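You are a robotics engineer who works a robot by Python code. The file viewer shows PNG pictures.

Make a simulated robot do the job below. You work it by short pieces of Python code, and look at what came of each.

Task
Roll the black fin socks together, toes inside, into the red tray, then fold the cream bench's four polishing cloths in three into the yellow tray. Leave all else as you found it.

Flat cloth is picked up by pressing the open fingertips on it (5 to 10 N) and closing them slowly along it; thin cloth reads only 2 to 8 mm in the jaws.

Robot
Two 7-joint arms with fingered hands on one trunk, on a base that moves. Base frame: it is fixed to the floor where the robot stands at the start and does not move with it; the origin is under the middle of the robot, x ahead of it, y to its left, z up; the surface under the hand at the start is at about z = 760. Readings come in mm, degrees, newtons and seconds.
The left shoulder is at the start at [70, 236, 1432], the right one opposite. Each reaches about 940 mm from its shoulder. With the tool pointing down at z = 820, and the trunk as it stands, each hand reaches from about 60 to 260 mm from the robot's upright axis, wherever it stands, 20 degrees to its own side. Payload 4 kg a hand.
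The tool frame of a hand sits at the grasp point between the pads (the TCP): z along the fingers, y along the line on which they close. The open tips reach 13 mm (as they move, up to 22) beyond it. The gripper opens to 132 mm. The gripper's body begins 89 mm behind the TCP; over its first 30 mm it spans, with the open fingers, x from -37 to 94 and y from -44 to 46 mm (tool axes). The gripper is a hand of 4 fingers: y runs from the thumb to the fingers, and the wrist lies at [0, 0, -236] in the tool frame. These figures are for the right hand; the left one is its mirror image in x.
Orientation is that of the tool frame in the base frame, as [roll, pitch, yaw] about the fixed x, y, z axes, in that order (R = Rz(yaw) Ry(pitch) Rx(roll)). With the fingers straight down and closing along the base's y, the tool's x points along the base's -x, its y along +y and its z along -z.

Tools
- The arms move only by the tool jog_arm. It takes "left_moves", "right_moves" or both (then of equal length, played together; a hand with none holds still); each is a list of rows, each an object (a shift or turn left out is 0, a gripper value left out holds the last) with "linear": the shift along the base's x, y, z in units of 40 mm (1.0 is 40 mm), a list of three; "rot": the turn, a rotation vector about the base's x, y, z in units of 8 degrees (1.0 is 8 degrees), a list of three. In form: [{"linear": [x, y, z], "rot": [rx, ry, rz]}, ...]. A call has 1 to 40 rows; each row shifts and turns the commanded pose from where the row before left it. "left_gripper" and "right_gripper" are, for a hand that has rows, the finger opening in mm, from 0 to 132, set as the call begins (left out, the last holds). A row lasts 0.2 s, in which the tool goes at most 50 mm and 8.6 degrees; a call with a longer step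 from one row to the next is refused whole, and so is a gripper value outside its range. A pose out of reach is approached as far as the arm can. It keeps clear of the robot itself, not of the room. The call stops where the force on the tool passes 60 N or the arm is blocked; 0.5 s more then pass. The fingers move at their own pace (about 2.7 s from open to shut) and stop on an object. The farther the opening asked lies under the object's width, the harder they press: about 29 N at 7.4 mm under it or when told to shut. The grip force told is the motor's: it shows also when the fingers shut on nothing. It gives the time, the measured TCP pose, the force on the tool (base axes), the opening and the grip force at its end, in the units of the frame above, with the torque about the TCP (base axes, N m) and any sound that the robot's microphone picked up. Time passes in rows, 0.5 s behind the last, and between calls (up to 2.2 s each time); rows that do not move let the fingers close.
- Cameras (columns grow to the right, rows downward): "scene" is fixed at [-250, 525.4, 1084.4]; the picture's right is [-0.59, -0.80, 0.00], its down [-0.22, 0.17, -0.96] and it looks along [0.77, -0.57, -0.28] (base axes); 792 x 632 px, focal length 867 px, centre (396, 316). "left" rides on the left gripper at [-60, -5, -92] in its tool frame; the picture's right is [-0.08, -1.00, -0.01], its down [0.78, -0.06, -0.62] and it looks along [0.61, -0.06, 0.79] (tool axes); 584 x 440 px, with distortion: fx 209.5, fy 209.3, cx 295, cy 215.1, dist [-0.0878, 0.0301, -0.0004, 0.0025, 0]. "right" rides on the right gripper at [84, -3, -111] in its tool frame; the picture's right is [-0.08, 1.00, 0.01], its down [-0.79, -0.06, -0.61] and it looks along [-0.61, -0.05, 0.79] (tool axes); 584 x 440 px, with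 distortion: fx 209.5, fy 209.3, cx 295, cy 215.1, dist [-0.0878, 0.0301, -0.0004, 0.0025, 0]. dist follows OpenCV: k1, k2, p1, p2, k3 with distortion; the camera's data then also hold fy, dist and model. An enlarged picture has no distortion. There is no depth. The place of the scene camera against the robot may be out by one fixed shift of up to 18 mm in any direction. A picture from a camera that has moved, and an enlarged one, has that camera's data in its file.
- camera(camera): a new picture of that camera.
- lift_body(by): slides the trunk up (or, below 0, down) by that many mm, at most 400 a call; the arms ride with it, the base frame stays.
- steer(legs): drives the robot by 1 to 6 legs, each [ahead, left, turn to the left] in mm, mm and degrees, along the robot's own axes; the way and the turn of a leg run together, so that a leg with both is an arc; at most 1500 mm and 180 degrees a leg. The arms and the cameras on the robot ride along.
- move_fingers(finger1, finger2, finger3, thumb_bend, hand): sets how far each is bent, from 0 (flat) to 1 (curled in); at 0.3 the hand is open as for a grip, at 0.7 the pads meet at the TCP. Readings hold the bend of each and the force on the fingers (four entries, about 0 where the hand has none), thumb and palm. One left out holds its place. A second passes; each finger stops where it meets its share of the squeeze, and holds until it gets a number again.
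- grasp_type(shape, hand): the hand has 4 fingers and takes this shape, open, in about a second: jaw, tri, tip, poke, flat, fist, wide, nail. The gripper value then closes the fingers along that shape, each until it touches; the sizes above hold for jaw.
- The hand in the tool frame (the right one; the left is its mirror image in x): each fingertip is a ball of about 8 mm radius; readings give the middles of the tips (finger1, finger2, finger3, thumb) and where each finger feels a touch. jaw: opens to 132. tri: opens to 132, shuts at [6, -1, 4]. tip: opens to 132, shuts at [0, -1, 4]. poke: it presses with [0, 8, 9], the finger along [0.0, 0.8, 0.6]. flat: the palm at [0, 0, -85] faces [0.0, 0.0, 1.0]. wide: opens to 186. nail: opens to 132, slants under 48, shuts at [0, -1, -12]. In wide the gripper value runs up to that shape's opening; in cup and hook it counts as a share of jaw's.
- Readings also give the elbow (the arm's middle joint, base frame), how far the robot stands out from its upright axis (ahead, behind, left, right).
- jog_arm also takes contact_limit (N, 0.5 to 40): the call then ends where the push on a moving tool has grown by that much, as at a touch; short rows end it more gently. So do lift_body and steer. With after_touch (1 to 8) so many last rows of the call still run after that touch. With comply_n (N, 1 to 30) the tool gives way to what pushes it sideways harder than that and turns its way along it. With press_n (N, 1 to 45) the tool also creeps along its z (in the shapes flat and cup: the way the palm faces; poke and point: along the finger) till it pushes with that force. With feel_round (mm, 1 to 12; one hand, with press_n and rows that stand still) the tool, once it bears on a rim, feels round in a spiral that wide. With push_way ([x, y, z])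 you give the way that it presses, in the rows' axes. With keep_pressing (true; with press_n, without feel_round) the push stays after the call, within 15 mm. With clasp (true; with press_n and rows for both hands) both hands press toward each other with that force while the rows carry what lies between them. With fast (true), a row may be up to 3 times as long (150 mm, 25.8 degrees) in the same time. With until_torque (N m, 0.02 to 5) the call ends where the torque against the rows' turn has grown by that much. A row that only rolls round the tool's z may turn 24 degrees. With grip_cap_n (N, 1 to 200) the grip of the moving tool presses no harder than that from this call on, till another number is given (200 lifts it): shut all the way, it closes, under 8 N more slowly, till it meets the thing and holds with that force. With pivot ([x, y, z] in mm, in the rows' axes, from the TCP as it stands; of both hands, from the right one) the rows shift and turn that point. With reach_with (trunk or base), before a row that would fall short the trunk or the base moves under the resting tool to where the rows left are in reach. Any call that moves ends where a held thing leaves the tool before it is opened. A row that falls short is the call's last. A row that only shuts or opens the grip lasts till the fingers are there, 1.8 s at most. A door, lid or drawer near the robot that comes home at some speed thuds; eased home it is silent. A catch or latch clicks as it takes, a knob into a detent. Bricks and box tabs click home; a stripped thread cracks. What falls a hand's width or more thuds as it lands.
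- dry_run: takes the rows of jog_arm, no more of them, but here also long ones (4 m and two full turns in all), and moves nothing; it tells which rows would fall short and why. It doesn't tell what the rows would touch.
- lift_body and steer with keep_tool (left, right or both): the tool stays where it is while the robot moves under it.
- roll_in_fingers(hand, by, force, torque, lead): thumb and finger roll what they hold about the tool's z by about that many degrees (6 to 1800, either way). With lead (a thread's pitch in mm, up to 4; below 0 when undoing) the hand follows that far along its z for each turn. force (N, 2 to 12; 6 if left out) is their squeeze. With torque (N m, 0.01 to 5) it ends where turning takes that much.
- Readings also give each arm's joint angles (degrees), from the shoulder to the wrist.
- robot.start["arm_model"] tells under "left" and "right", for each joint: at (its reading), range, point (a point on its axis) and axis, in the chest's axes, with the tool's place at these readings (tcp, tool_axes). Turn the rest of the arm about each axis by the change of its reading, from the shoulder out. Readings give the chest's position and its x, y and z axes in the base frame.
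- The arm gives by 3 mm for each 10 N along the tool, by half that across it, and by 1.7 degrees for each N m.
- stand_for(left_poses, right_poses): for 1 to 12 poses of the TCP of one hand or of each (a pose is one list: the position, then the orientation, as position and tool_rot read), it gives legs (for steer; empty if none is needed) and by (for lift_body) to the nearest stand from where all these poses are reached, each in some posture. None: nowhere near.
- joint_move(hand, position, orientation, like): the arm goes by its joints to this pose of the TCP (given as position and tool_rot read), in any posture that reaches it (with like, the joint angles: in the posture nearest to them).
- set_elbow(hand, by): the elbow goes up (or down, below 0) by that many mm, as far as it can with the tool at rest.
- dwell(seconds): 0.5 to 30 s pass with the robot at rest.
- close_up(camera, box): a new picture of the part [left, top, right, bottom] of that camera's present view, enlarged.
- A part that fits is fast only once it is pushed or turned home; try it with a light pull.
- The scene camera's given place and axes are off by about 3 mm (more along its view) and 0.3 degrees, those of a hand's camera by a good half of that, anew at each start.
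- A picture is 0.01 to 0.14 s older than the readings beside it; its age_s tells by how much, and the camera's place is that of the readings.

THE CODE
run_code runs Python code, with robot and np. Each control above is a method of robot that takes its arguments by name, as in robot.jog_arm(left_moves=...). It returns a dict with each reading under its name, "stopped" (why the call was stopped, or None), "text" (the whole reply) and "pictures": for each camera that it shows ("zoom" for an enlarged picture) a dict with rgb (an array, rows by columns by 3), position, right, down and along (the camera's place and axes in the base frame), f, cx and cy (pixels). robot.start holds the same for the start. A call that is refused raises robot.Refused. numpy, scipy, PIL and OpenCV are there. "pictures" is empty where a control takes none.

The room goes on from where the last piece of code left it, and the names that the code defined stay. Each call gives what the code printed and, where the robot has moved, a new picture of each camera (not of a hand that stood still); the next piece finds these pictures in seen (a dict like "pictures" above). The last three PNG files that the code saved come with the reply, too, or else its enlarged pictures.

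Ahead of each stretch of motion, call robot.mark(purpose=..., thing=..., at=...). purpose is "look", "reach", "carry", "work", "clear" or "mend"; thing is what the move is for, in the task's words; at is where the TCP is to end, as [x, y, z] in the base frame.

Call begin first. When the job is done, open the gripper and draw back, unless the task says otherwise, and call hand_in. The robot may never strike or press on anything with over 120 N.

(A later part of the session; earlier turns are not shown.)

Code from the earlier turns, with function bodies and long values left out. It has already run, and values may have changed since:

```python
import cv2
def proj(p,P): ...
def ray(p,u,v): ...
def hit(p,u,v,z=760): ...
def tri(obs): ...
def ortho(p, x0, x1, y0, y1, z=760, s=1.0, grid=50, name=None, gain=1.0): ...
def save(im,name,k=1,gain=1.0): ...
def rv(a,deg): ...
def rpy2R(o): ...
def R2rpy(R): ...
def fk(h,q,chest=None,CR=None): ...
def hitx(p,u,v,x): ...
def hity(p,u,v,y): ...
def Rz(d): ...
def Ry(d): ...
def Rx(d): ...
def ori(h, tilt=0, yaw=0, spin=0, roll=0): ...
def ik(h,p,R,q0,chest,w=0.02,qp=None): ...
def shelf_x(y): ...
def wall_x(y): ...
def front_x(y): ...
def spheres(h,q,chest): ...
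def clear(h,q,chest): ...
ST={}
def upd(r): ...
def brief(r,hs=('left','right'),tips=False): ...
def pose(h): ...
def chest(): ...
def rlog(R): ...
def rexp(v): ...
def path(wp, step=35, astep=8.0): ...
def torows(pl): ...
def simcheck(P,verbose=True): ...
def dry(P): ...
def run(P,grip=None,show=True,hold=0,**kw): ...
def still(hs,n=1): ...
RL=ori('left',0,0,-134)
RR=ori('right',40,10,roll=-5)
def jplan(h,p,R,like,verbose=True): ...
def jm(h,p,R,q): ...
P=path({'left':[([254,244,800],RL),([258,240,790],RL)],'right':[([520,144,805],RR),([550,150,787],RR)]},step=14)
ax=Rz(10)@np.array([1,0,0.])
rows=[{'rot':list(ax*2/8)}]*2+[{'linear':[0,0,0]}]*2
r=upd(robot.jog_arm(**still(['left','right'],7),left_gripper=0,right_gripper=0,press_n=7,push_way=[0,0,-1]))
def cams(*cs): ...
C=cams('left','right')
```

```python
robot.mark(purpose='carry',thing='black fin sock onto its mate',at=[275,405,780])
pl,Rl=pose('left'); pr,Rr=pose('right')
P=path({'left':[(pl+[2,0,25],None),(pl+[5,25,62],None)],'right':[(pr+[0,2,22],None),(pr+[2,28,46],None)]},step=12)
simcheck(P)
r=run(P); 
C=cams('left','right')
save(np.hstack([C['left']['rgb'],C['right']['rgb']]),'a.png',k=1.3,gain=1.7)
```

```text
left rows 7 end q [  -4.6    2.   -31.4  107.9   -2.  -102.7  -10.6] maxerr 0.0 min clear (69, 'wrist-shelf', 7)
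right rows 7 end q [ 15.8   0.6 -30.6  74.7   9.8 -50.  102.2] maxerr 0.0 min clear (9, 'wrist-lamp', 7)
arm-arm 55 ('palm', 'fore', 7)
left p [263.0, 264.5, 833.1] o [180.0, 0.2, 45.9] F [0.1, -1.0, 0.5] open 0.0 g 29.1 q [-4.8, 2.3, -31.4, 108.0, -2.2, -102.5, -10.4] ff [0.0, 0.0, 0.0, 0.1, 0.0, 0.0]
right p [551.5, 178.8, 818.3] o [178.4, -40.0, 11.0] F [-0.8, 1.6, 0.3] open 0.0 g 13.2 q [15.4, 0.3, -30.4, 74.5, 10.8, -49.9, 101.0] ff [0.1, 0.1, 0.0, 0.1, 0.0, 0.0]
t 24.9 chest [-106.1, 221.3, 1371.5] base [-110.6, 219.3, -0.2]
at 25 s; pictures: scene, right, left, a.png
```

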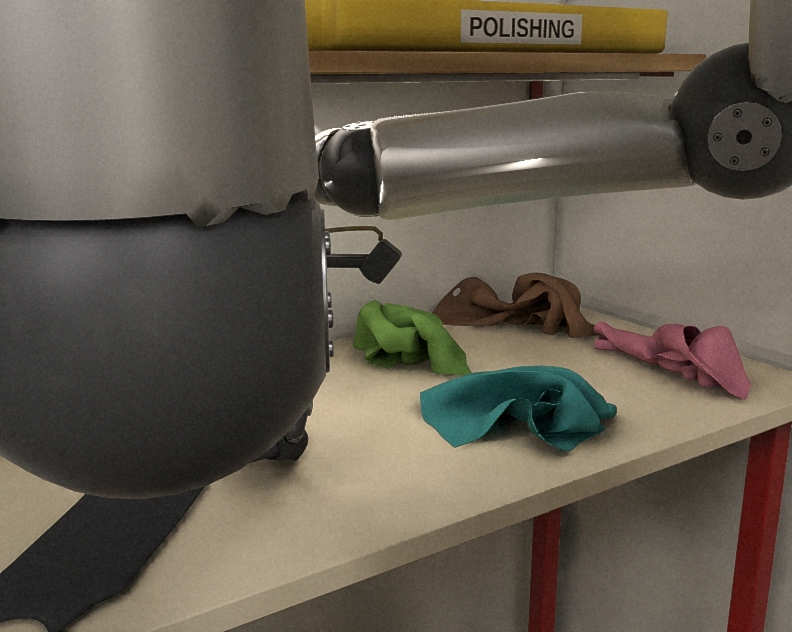

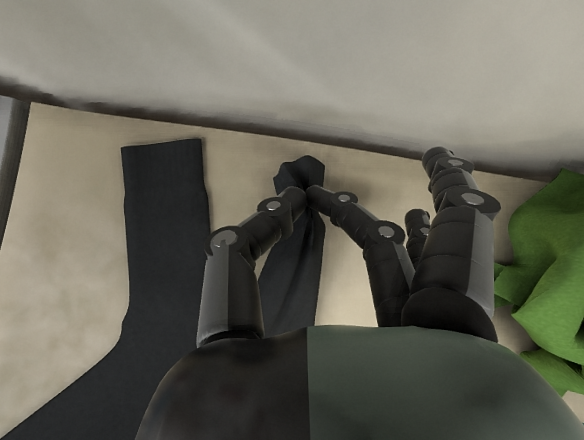

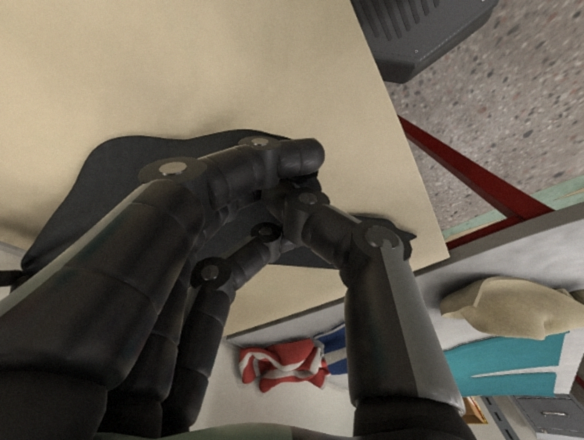

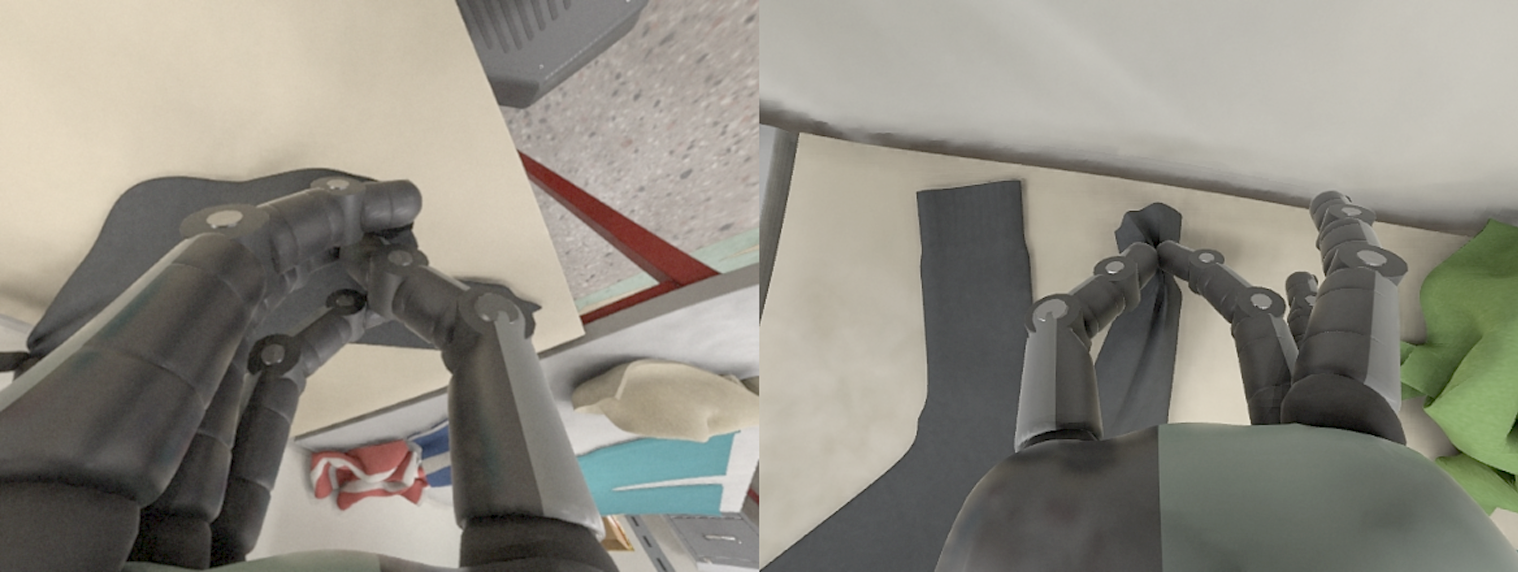

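```python
P=path({'left':[([260,400,838],None),([258,421,815],None),([275,405,786],None)],
        'right':[([562,310,818],None),([568,327,804],None),([560,325,786],None)]},step=[20,10,7])
simcheck(P); dry(P)
r=run(P)
C=cams('left','right')
save(np.hstack([C['left']['rgb'],C['right']['rgb']]),'a.png',k=1.3,gain=1.7)
```

```text
left rows 17 end q [-12.2   1.3  -8.  106.7  -3.1 -94.6 -32.9] maxerr 0.0 min clear (69, 'wrist-shelf', 0)
right rows 17 end q [ 28.9 -17.4 -40.5  39.8  20.2 -37.4 107.2] maxerr 0.0 min clear (14, 'wrist-lamp', 0)
arm-arm 52 ('wrist', 'fore', 17)
every row is in reach
left fingertips at the last pose, as now bent (base frame): [[252.0, 396.0, 788.0], [285.0, 396.0, 778.0], [282.0, 430.0, 787.0], [276.0, 405.0, 786.0]]
right fingertips at the last pose, as now bent (base frame): [[594.0, 252.0, 800.0], [566.0, 320.0, 781.0], [560.0, 245.0, 770.0], [562.0, 335.0, 784.0]]
left p [274.6, 406.3, 786.3] o [180.0, -0.1, 46.0] F [-0.2, -0.7, 0.5] open 0.0 g 28.6 q [-12.4, 1.7, -8.3, 107.2, -3.3, -94.5, -32.3] ff [0.1, 0.1, 0.0, 0.0, 0.1, 0.0]
right p [560.5, 324.3, 787.0] o [178.5, -39.9, 10.9] F [-0.1, 1.7, 0.6] open 0.0 g 12.6 q [33.0, -11.3, -54.9, 42.6, 11.9, -42.7, 127.4] ff [0.0, 0.1, 0.1, 0.0, 0.0, 0.0]
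t 32.3 chest [-106.2, 222.9, 1371.8] base [-110.6, 219.3, -0.2]
at 32 s; pictures: scene, right, left, a.png
```

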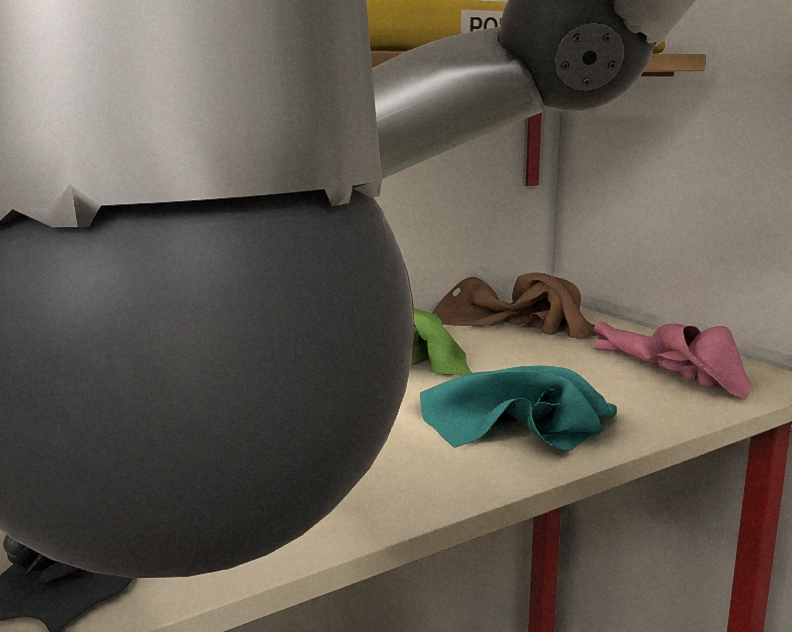

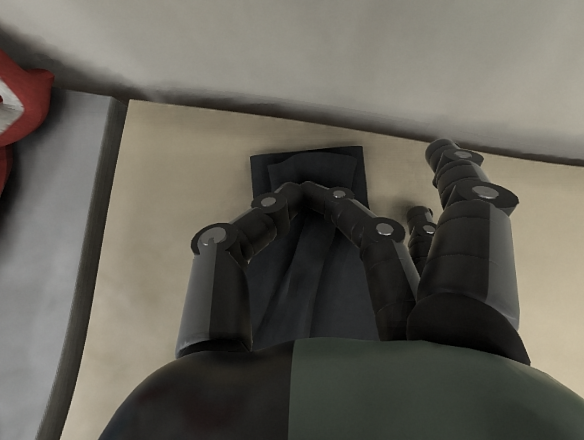

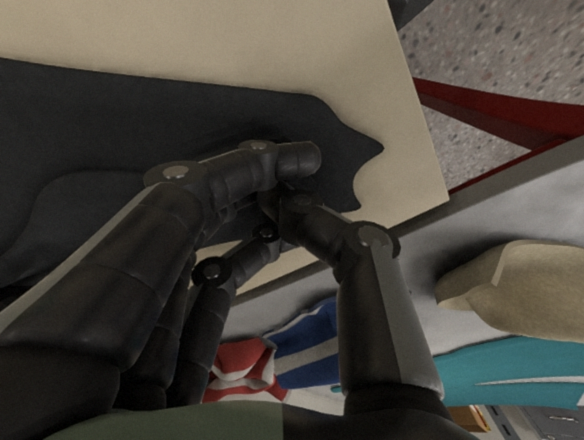

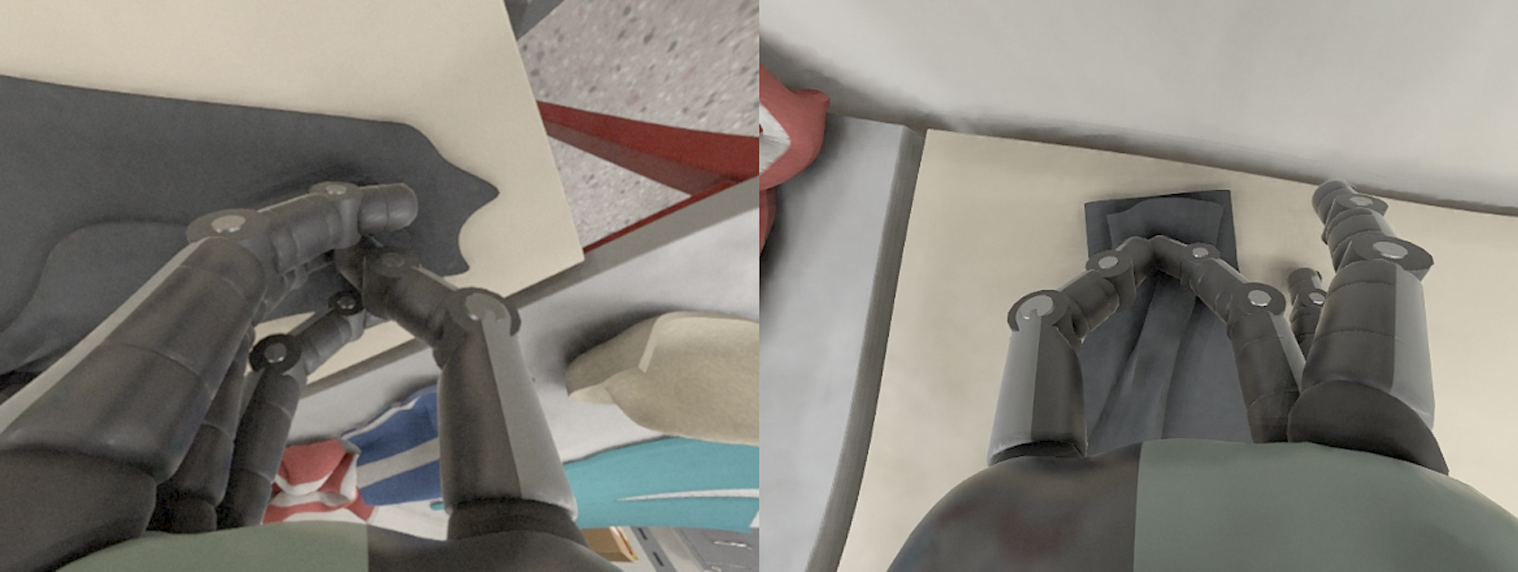

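```python
print(clear('right',ST['right_joint angles'],chest()),ST['right_elbow'],ST['left_elbow'])
def zoom(c,box,name=None,k=1,gain=1.0):
    z=robot.close_up(camera=c,box=box)['pictures']['zoom']
    if name: save(z['rgb'],name,k=k,gain=gain)
    return z
def dark(im,lo=20,hi=110):
    return np.clip((im.astype(float)-lo)/(hi-lo)*255,0,255).astype(np.uint8)
z=zoom('left',[0,40,400,340]); save(dark(z['rgb']),'z1.png',k=1.6)
z=zoom('right',[180,130,440,350]); save(dark(z['rgb']),'z2.png',k=1.6)
z=zoom('scene',[0,500,170,632]); save(dark(z['rgb']),'z3.png',k=1)
```

```text
(35, 'fore-lamp') [157.9, 79.0, 1099.9] [-82.8, 463.0, 1026.0]
at 32 s; pictures: z1.png, z2.png, z3.png
```

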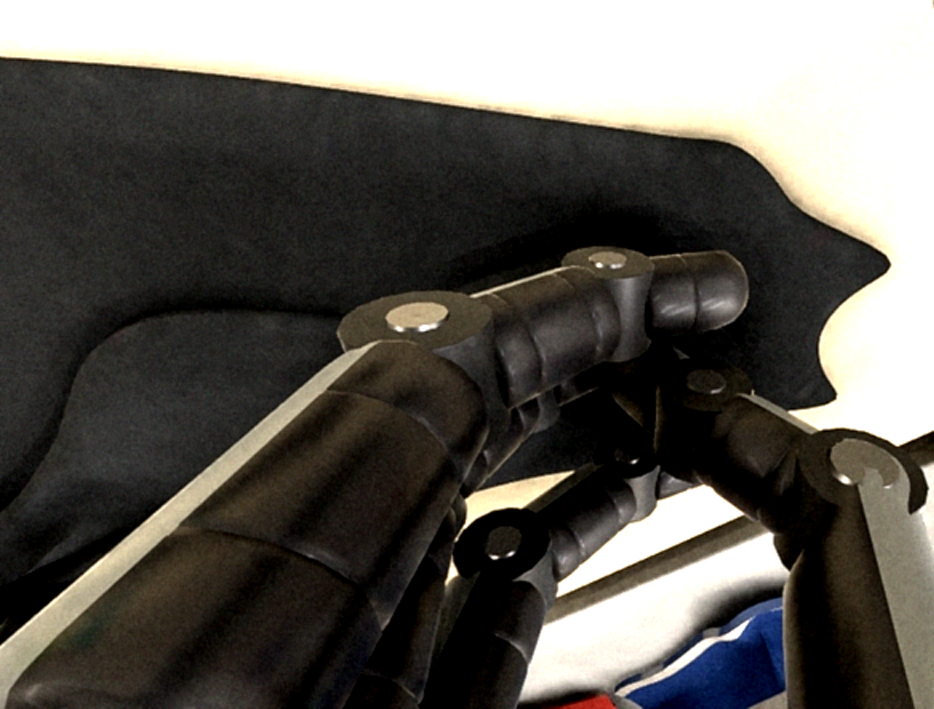

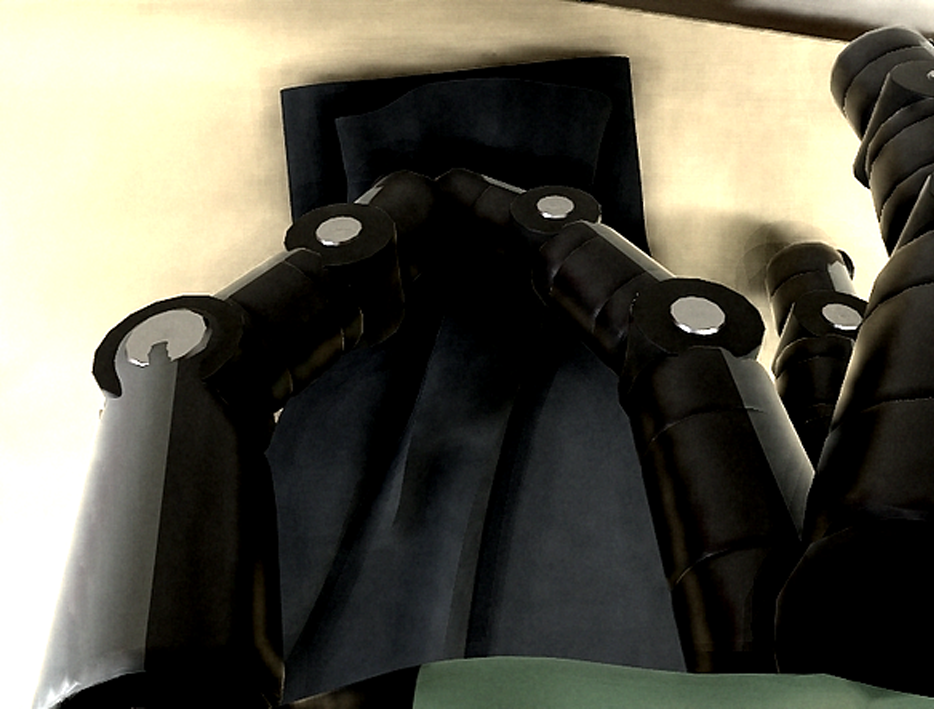

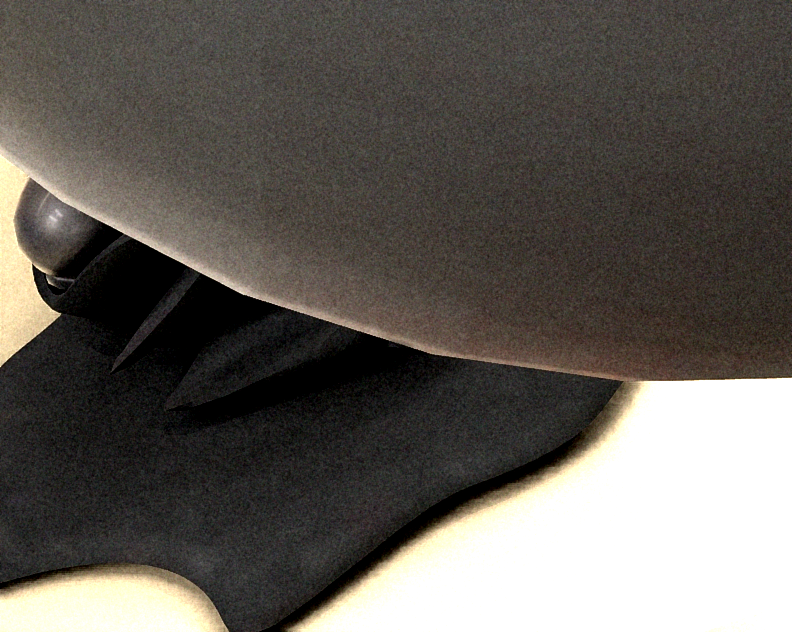

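```python
def ortho2(p,x0,x1,y0,y1,z=763,s=2,name=None,lo=15,hi=120,grid=50):
    q=dict(p); q['rgb']=dark(p['rgb'],lo,hi); return ortho(q,x0,x1,y0,y1,z=z,s=s,name=name,grid=grid)
C=cams('left','right')
a=ortho2(C['left'],180,640,200,520,z=766); b=ortho2(C['right'],180,640,200,520,z=766)
save(np.hstack([a,b]),'a.png')
```

```text
at 32 s; pictures: a.png
```

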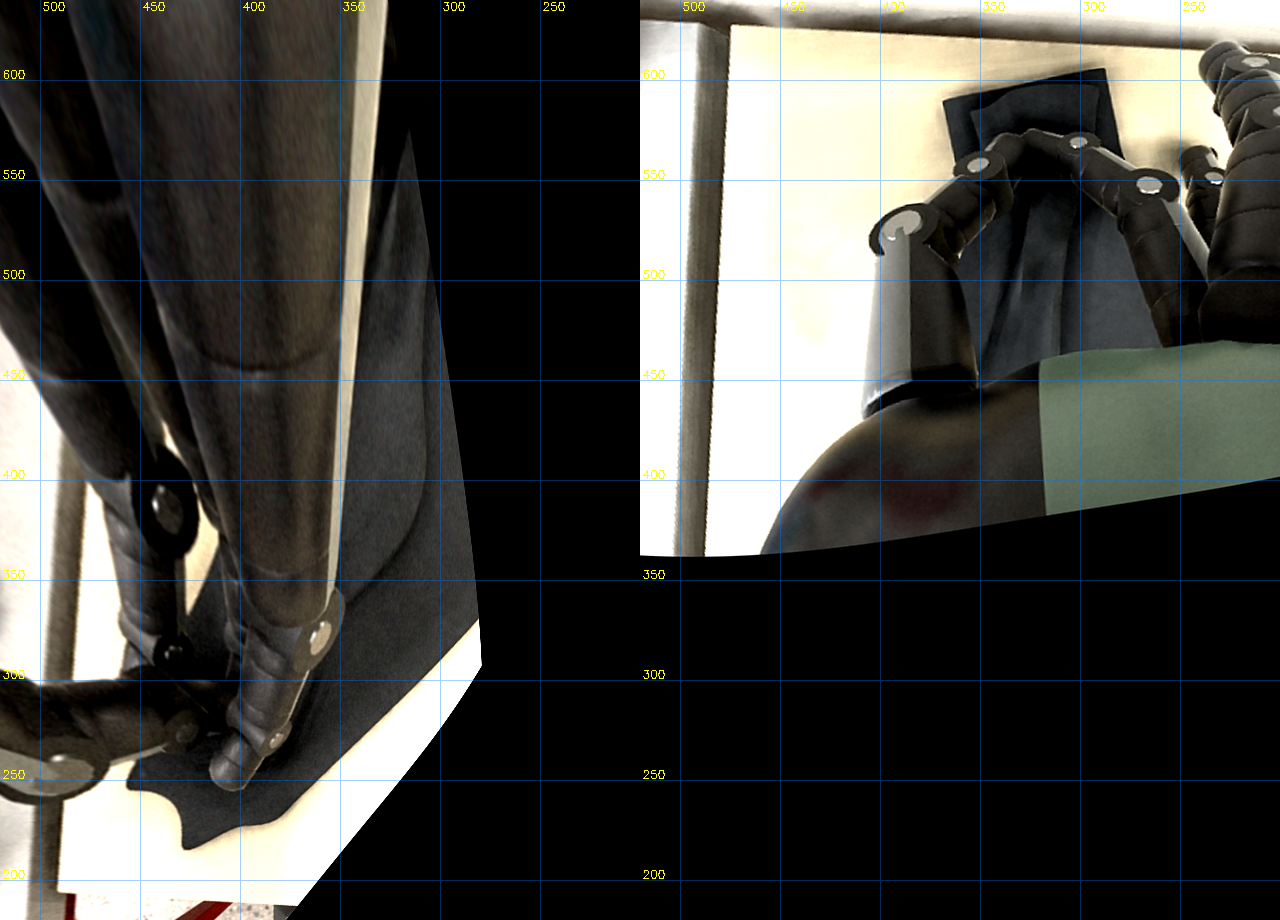

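```python
robot.mark(purpose='clear',thing='black fin sock',at=[420,300,850])
pl,Rl=pose('left'); pr,Rr=pose('right')
P=path({'left':[(pl+[0,0,-7],None)],'right':[(pr+[0,0,-6],None)]},step=10)
r=run(P,grip={'left':45,'right':45},hold=5)
P=path({'left':[(pl+[-2,2,20],None),(pl+[-30,20,50],None)],'right':[(pr+[-15,-3,18],None),([410,280,850],ori('right',42,10))]},step=[14,30])
simcheck(P)
r=run(P)
C=cams('left','right')
a=ortho2(C['left'],180,640,200,520,z=766); b=ortho2(C['right'],180,640,200,520,z=766)
save(np.hstack([a,b]),'a.png')
```

```text
left p [274.8, 405.5, 779.6] o [179.9, -0.1, 46.0] F [0.5, -0.9, 1.1] open 47.4 g 0.1 q [-12.4, 1.7, -8.4, 106.1, -3.2, -93.4, -32.2] ff [0.0, 0.0, 0.1, 0.0, 0.0, 0.0]
right p [560.8, 323.9, 780.7] o [178.6, -39.8, 10.9] F [0.0, 1.7, 0.2] open 43.8 g 0.0 q [33.9, -11.5, -56.5, 40.5, 10.7, -41.7, 130.2] ff [0.1, 0.0, 0.0, 0.0, 0.0, 0.0]
t 34.0 chest [-106.2, 222.9, 1371.4] base [-110.6, 219.3, -0.2]
left rows 8 end q [ -17.5    0.8   -4.8  119.1   -3.5 -101.5  -35.8] maxerr 0.0 min clear (72, 'wrist-shelf', 3)
right rows 8 end q [ 22.   12.7 -75.   92.9  34.1 -65.  124.1] maxerr 0.0 min clear (24, 'wrist-lamp', 4)
arm-arm 69 ('w7', 'wrist', 5)
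left p [244.4, 425.5, 836.5] o [179.9, -0.1, 46.0] F [-0.2, -0.6, 0.4] open 44.7 g 0.0 q [-17.4, 0.7, -4.6, 119.3, -3.7, -101.7, -35.7] ff [0.0, 0.0, 0.1, 0.1, 0.1, 0.0]
right p [409.2, 278.7, 849.9] o [-179.7, -42.2, 10.0] F [0.3, 1.7, -0.1] open 43.9 g 0.0 q [21.8, 12.8, -74.8, 93.1, 34.4, -64.6, 123.6] ff [0.0, 0.0, 0.0, 0.0, 0.0, 0.1]
t 36.6 chest [-107.7, 221.5, 1371.3] base [-110.6, 219.3, -0.2]
at 37 s; pictures: scene, right, left, a.png
```

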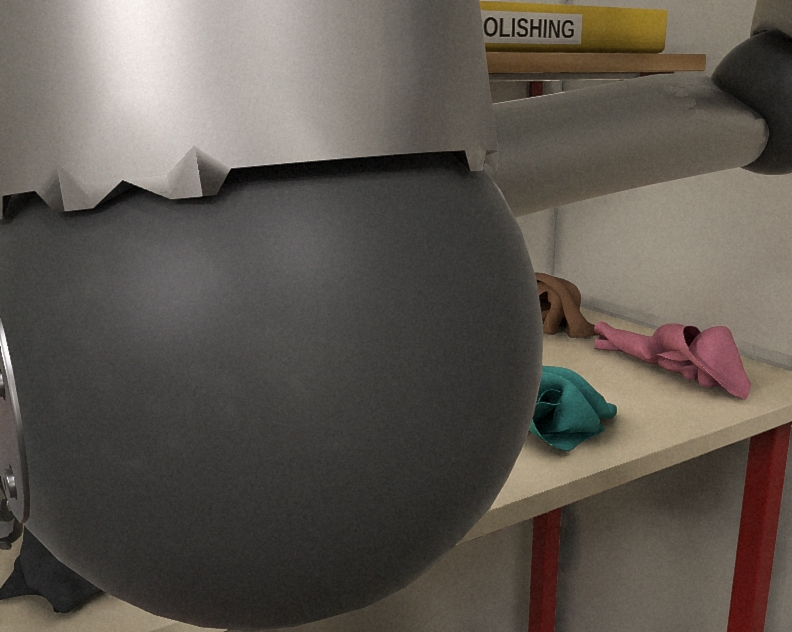

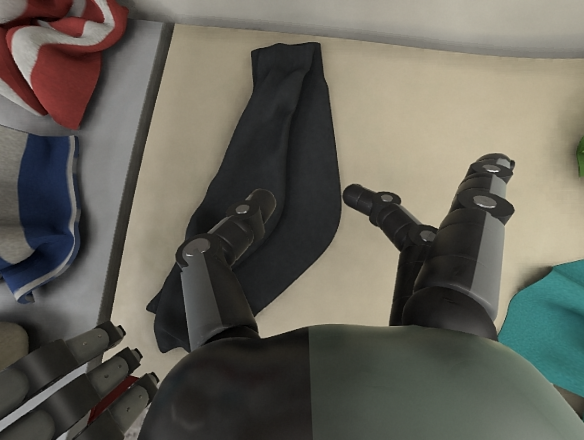

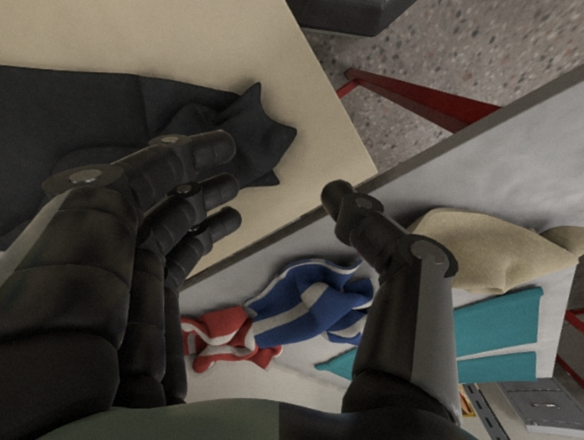

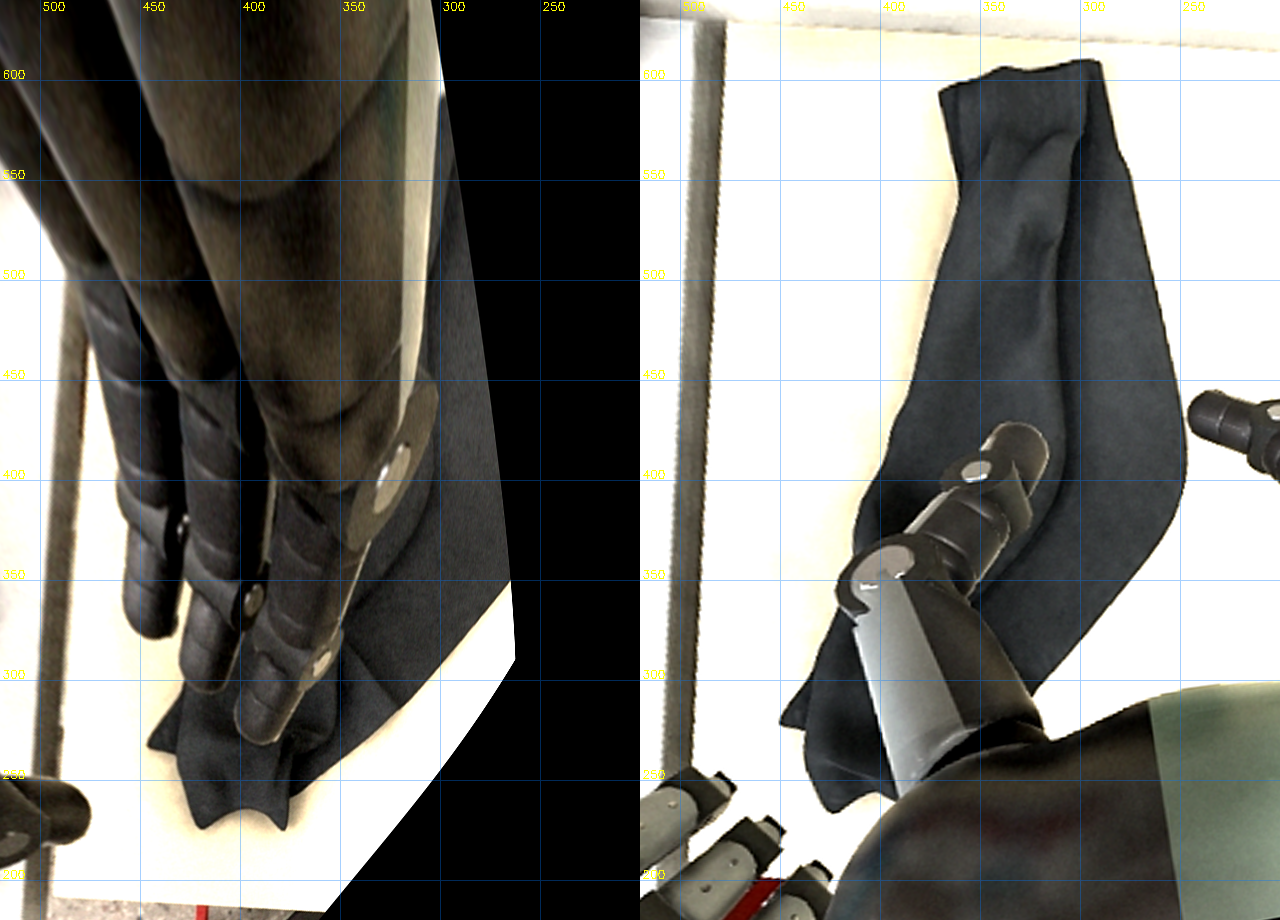

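```python
z=zoom('left',[40,40,320,250]); save(dark(z['rgb'],15,95),'z1.png',k=1.8)
z=zoom('right',[100,20,400,380]); save(dark(z['rgb'],15,95),'z2.png',k=2.2)
z=zoom('scene',[0,510,150,632]); save(dark(z['rgb'],10,80),'z3.png',k=1)
```

```text
at 37 s; pictures: z1.png, z2.png, z3.png
```

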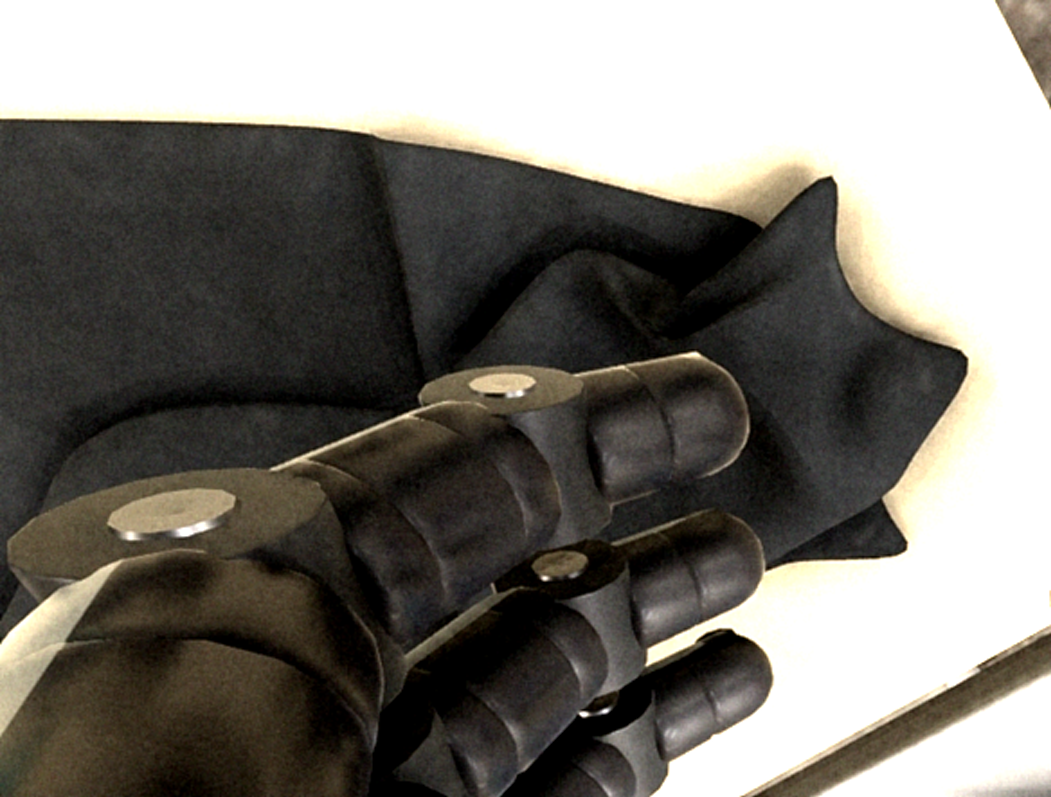

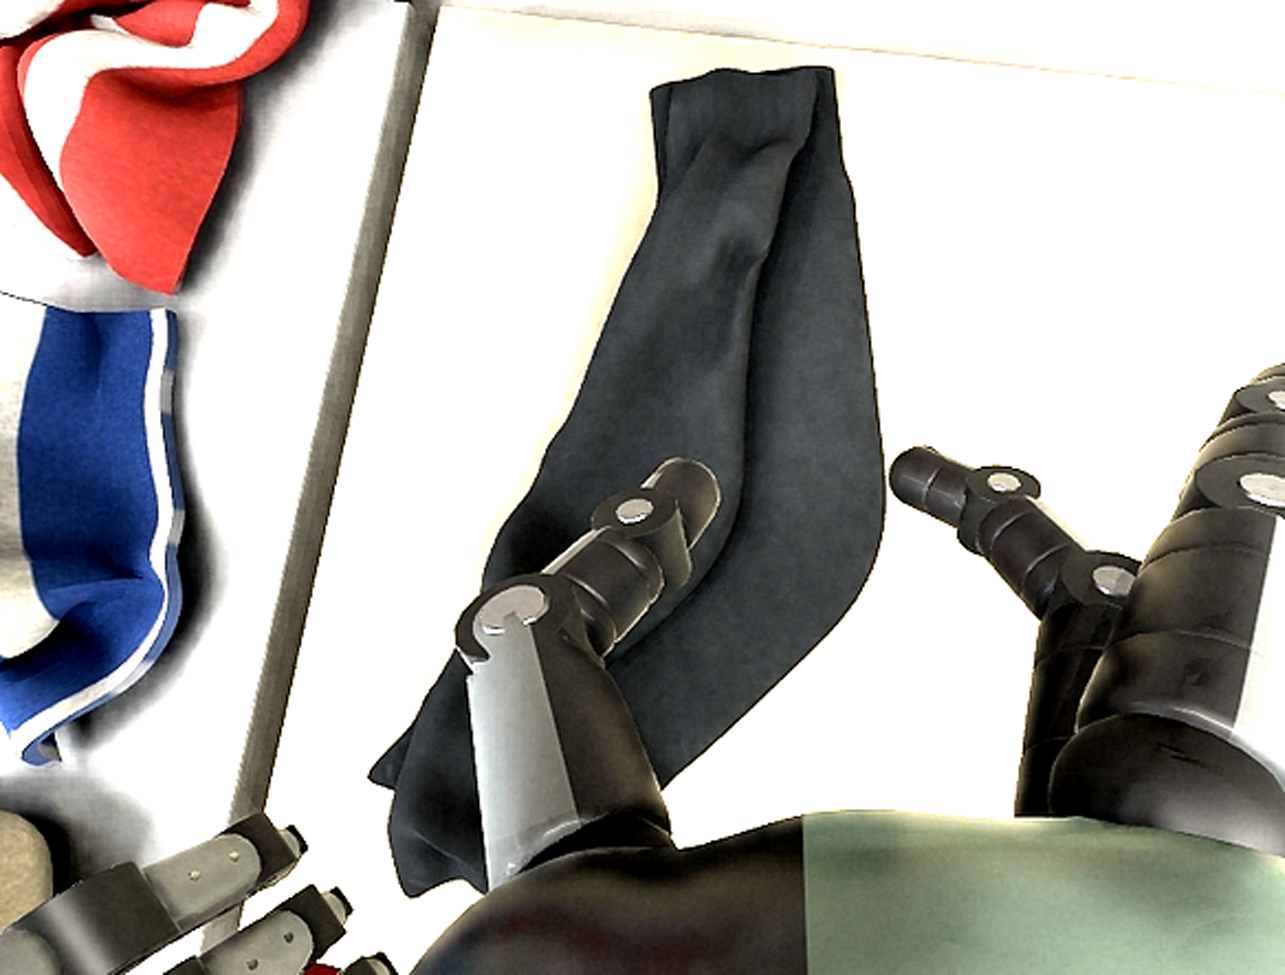

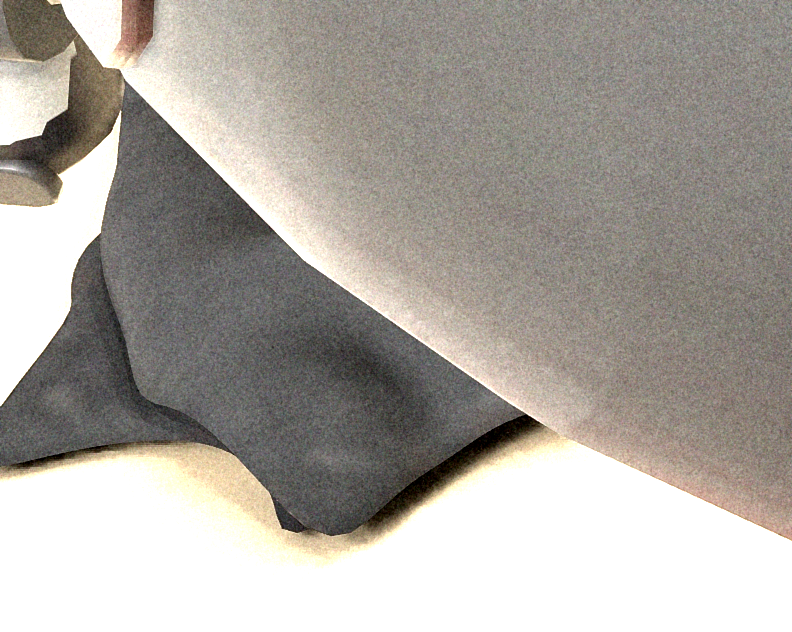

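```python
robot.mark(purpose='mend',thing='upper black sock heel',at=[395,270,780])
RR2=ori('right',35,15)
P=path({'right':[([396,318,805],RR2),([396,324,788],RR2)]},step=[25,9])
simcheck(P)
r=run(P,grip={'right':2})
r=upd(robot.jog_arm(right_moves=[{'linear':[0,0,-2.5/40]}]*7,contact_limit=1.5)); brief(r,['right'],tips=True)
C=cams('right','left'); A0=C['right']
save(dark(C['right']['rgb'],15,110),'a.png',k=1.6)
```

```text
right rows 6 end q [ 17.7   3.8 -67.   79.5  20.3 -60.  124.7] maxerr 0.0 min clear (46, 'cam-lamp', 0)
arm-arm 46 ('palm', 'wrist', 6)
right p [396.8, 325.0, 788.2] o [179.6, -34.8, 15.1] F [-0.3, 1.7, 0.4] open 3.0 g 0.0 q [18.2, 3.7, -67.8, 79.4, 20.7, -60.7, 124.9] ff [0.1, 0.0, 0.0, 0.0, 0.0, 0.1]
t 38.3 chest [-106.8, 222.4, 1371.4] base [-110.6, 219.3, -0.2]
STOPPED stopped in row 5 (right hand): the force on the tool changed by as much as was asked; the commanded pose now lies on the row's line, as far along as the tool got
right p [397.0, 325.1, 779.7] o [179.4, -34.7, 15.1] F [-0.1, -0.5, 1.9] open 0.0 g 28.7 q [18.0, 3.1, -67.6, 77.6, 20.7, -59.3, 124.9] ff [0.1, 0.0, 1.0, 0.0, 0.0, 0.0]
   tips [[22.7, 87.6, -2.0], [-0.2, 4.9, 6.5], [-23.5, 89.0, -1.3], [-0.2, -5.1, 2.1]] [0.16, 0.71, 0.15, 0.7] tip
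t 40.0 chest [-107.0, 222.3, 1371.4] base [-110.6, 219.3, -0.2]
at 40 s; pictures: scene, right, a.png
```

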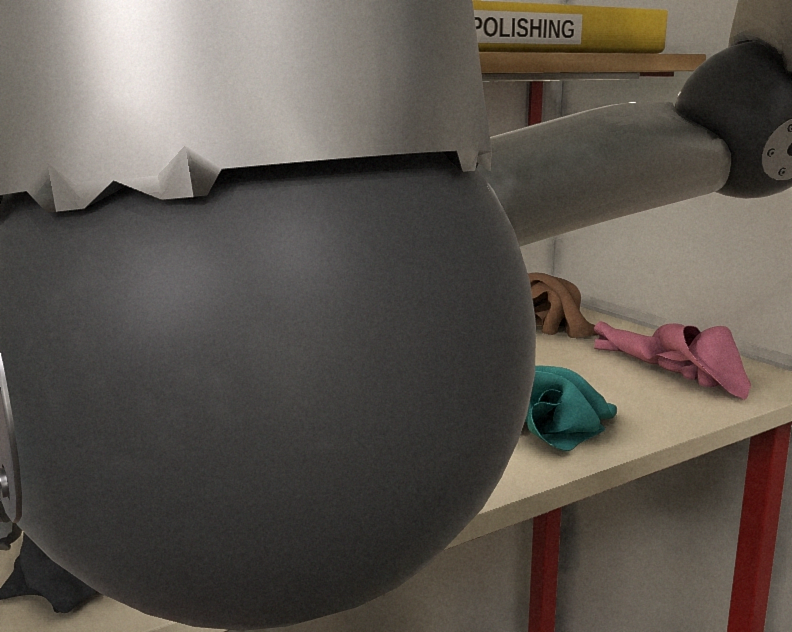

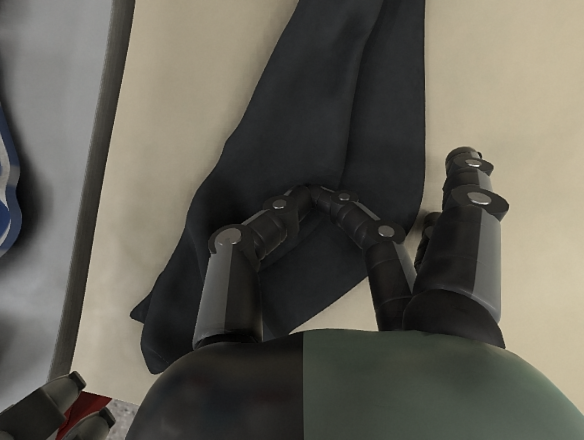

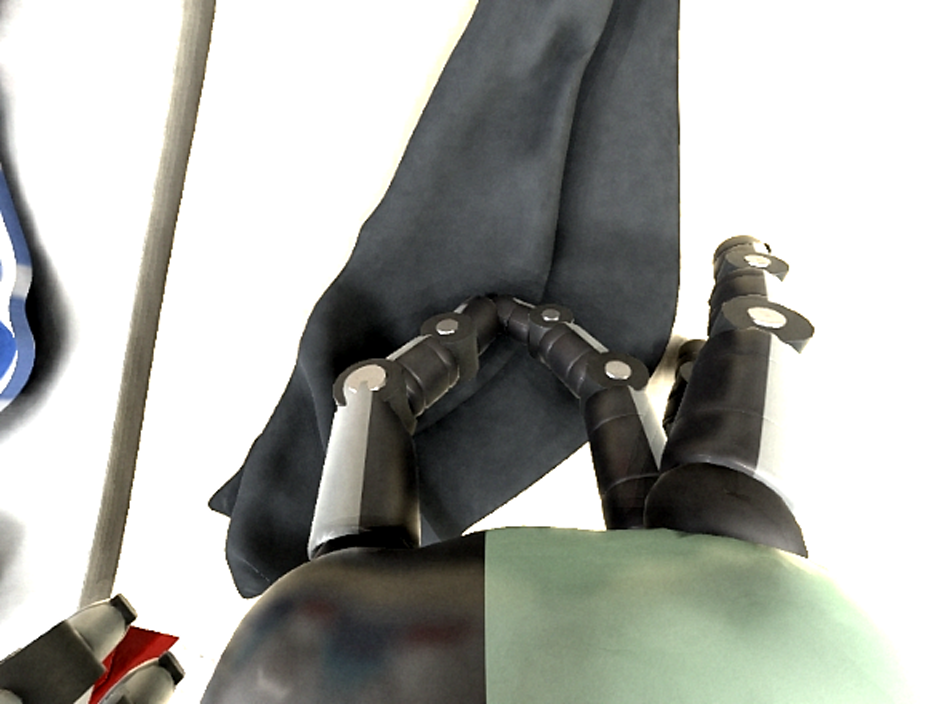

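```python
p,R=pose('right')
RR3=ori('right',33,15,roll=-7)
P=path({'right':[(p+[0,0,-4.5],RR3)]},step=3,astep=4)
r=run(P)
p,R=pose('right')
P=path({'right':[(p+[0,-20,0],None)]},step=7)
r=run(P); brief(r,['right'],tips=True)
C=cams('right'); A1=C['right']
a=ortho2(A0,250,520,200,470,z=764,s=2.4); b=ortho2(A1,250,520,200,470,z=764,s=2.4)
save(np.hstack([a,b]),'a.png')
```

```text
right p [396.5, 326.8, 778.4] o [172.5, -33.2, 19.1] F [-0.5, 0.4, 8.4] open 0.0 g 28.6 q [21.4, 0.7, -72.9, 73.7, 25.3, -64.1, 123.0] ff [0.1, 0.1, 0.1, 0.1, 0.0, 0.0]
t 40.9 chest [-108.0, 222.2, 1371.5] base [-110.6, 219.3, -0.1]
right p [397.0, 307.9, 778.3] o [172.5, -33.3, 19.2] F [0.3, 2.0, 6.9] open 0.0 g 29.1 q [20.4, 3.5, -71.7, 76.9, 25.0, -64.0, 122.0] ff [0.1, 0.0, 0.1, 0.0, 0.0, 0.0]
t 42.0 chest [-107.8, 222.2, 1371.4] base [-110.5, 219.4, -0.1]
right p [397.0, 307.9, 778.3] o [172.5, -33.3, 19.2] F [0.3, 2.0, 6.9] open 0.0 g 29.1 q [20.4, 3.5, -71.7, 76.9, 25.0, -64.0, 122.0] ff [0.1, 0.0, 0.1, 0.0, 0.0, 0.0]
   tips [[22.4, 81.5, 3.5], [-0.2, 4.9, 6.5], [-23.1, 82.2, 1.8], [-0.2, -5.1, 2.1]] [0.23, 0.71, 0.22, 0.7] tip
t 42.0 chest [-107.8, 222.2, 1371.4] base [-110.5, 219.4, -0.1]
at 42 s; pictures: scene, right, a.png
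```

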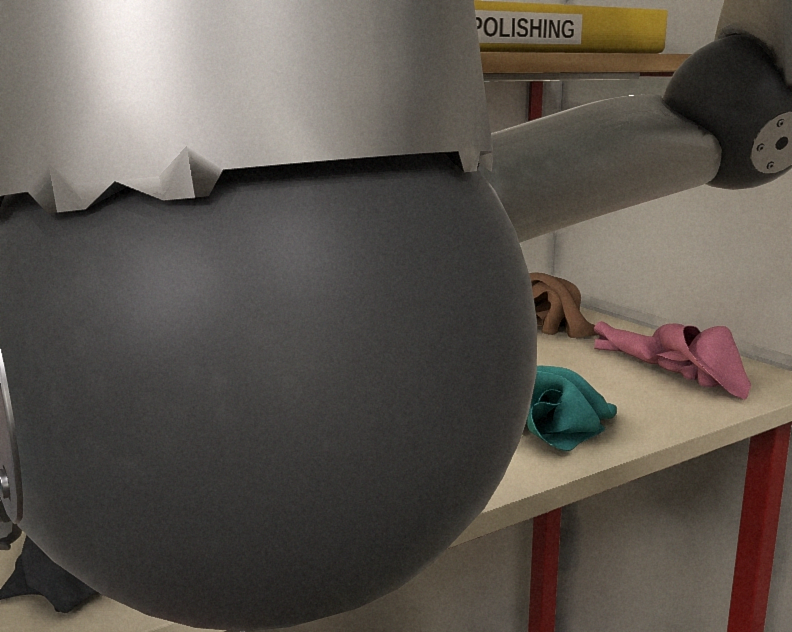

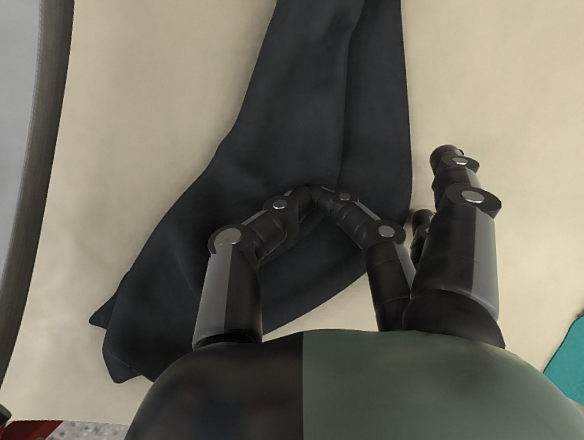

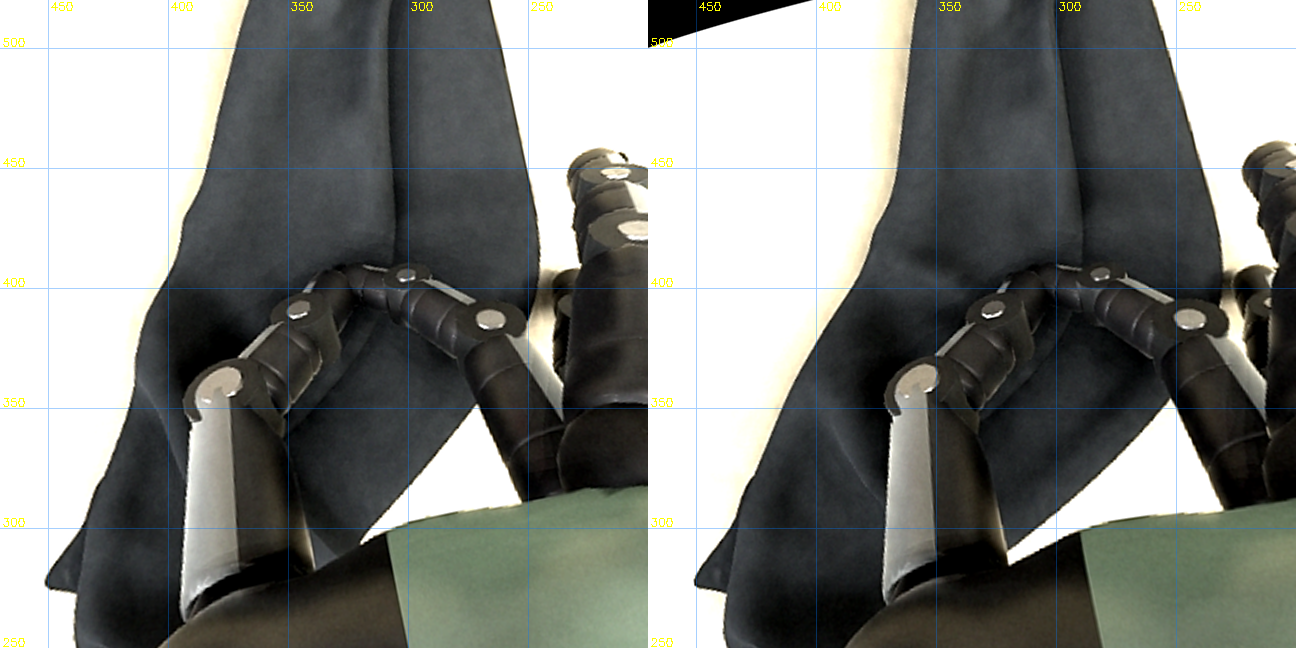

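```python
p,R=pose('right')
RR4=ori('right',24,-5,roll=0)
P=path({'right':[(p+[0,0,14],None)]},step=14); run(P,show=False)
P=path({'right':[([403,303,788],RR4)]},step=6,astep=3); simcheck(P); dry(P)
r=run(P,grip={'right':112},hold=3); brief(r,['right'],tips=True)
C=cams('right'); A2=C['right']
def tipsW(h):
    p,R=pose(h); return np.array([p+R@np.array(f) for f in ST[h+'_fingertips']])
def marks(im,pts,x1,y1,s,col=(255,0,0)):
    for q in pts: cv2.circle(im,(int((y1-q[1])*s),int((x1-q[0])*s)),max(2,int(8*s)),col,1)
    return im
print(tipsW('right'))
b=ortho2(A2,250,520,170,470,z=764,s=2.4); save(marks(b,tipsW('right'),520,470,2.4),'a.png')
```

```text
right rows 8 end q [ 18.7  -4.3 -60.1  72.5  28.  -73.6 127.7] maxerr 0.0 min clear (56, 'wrist-shelf', 8)
arm-arm 37 ('palm', 'wrist', 4)
every row is in reach
right fingertips at the last pose, as now bent (base frame): [[419.0, 221.0, 795.0], [406.0, 299.0, 782.0], [378.0, 228.0, 775.0], [406.0, 309.0, 785.0]]
right p [404.1, 303.8, 788.1] o [179.8, -24.3, -4.7] F [0.0, -0.2, 0.0] open 111.8 g 0.1 q [18.9, -4.5, -60.6, 72.4, 29.4, -73.4, 126.6] ff [0.0, 0.0, 0.1, 0.0, 0.0, 0.1]
t 45.3 chest [-106.9, 222.2, 1371.3] base [-110.6, 219.3, -0.2]
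right p [404.1, 303.8, 788.1] o [179.8, -24.3, -4.7] F [0.0, -0.2, 0.0] open 111.8 g 0.1 q [18.9, -4.5, -60.6, 72.4, 29.4, -73.4, 126.6] ff [0.0, 0.0, 0.1, 0.0, 0.0, 0.1]
   tips [[23.1, 102.6, -12.3], [-0.1, 64.8, 6.6], [-23.6, 102.0, -11.9], [-0.2, -66.0, 3.5]] [0.0, 0.36, 0.01, 0.37] tip
t 45.3 chest [-106.9, 222.2, 1371.3] base [-110.6, 219.3, -0.2]
[[411.5 200.3 809.1]
 [401.3 239.  782.2]
 [369.3 204.4 789.6]
 [410.9 369.5 784.6]]
at 45 s; pictures: scene, right, a.png
```

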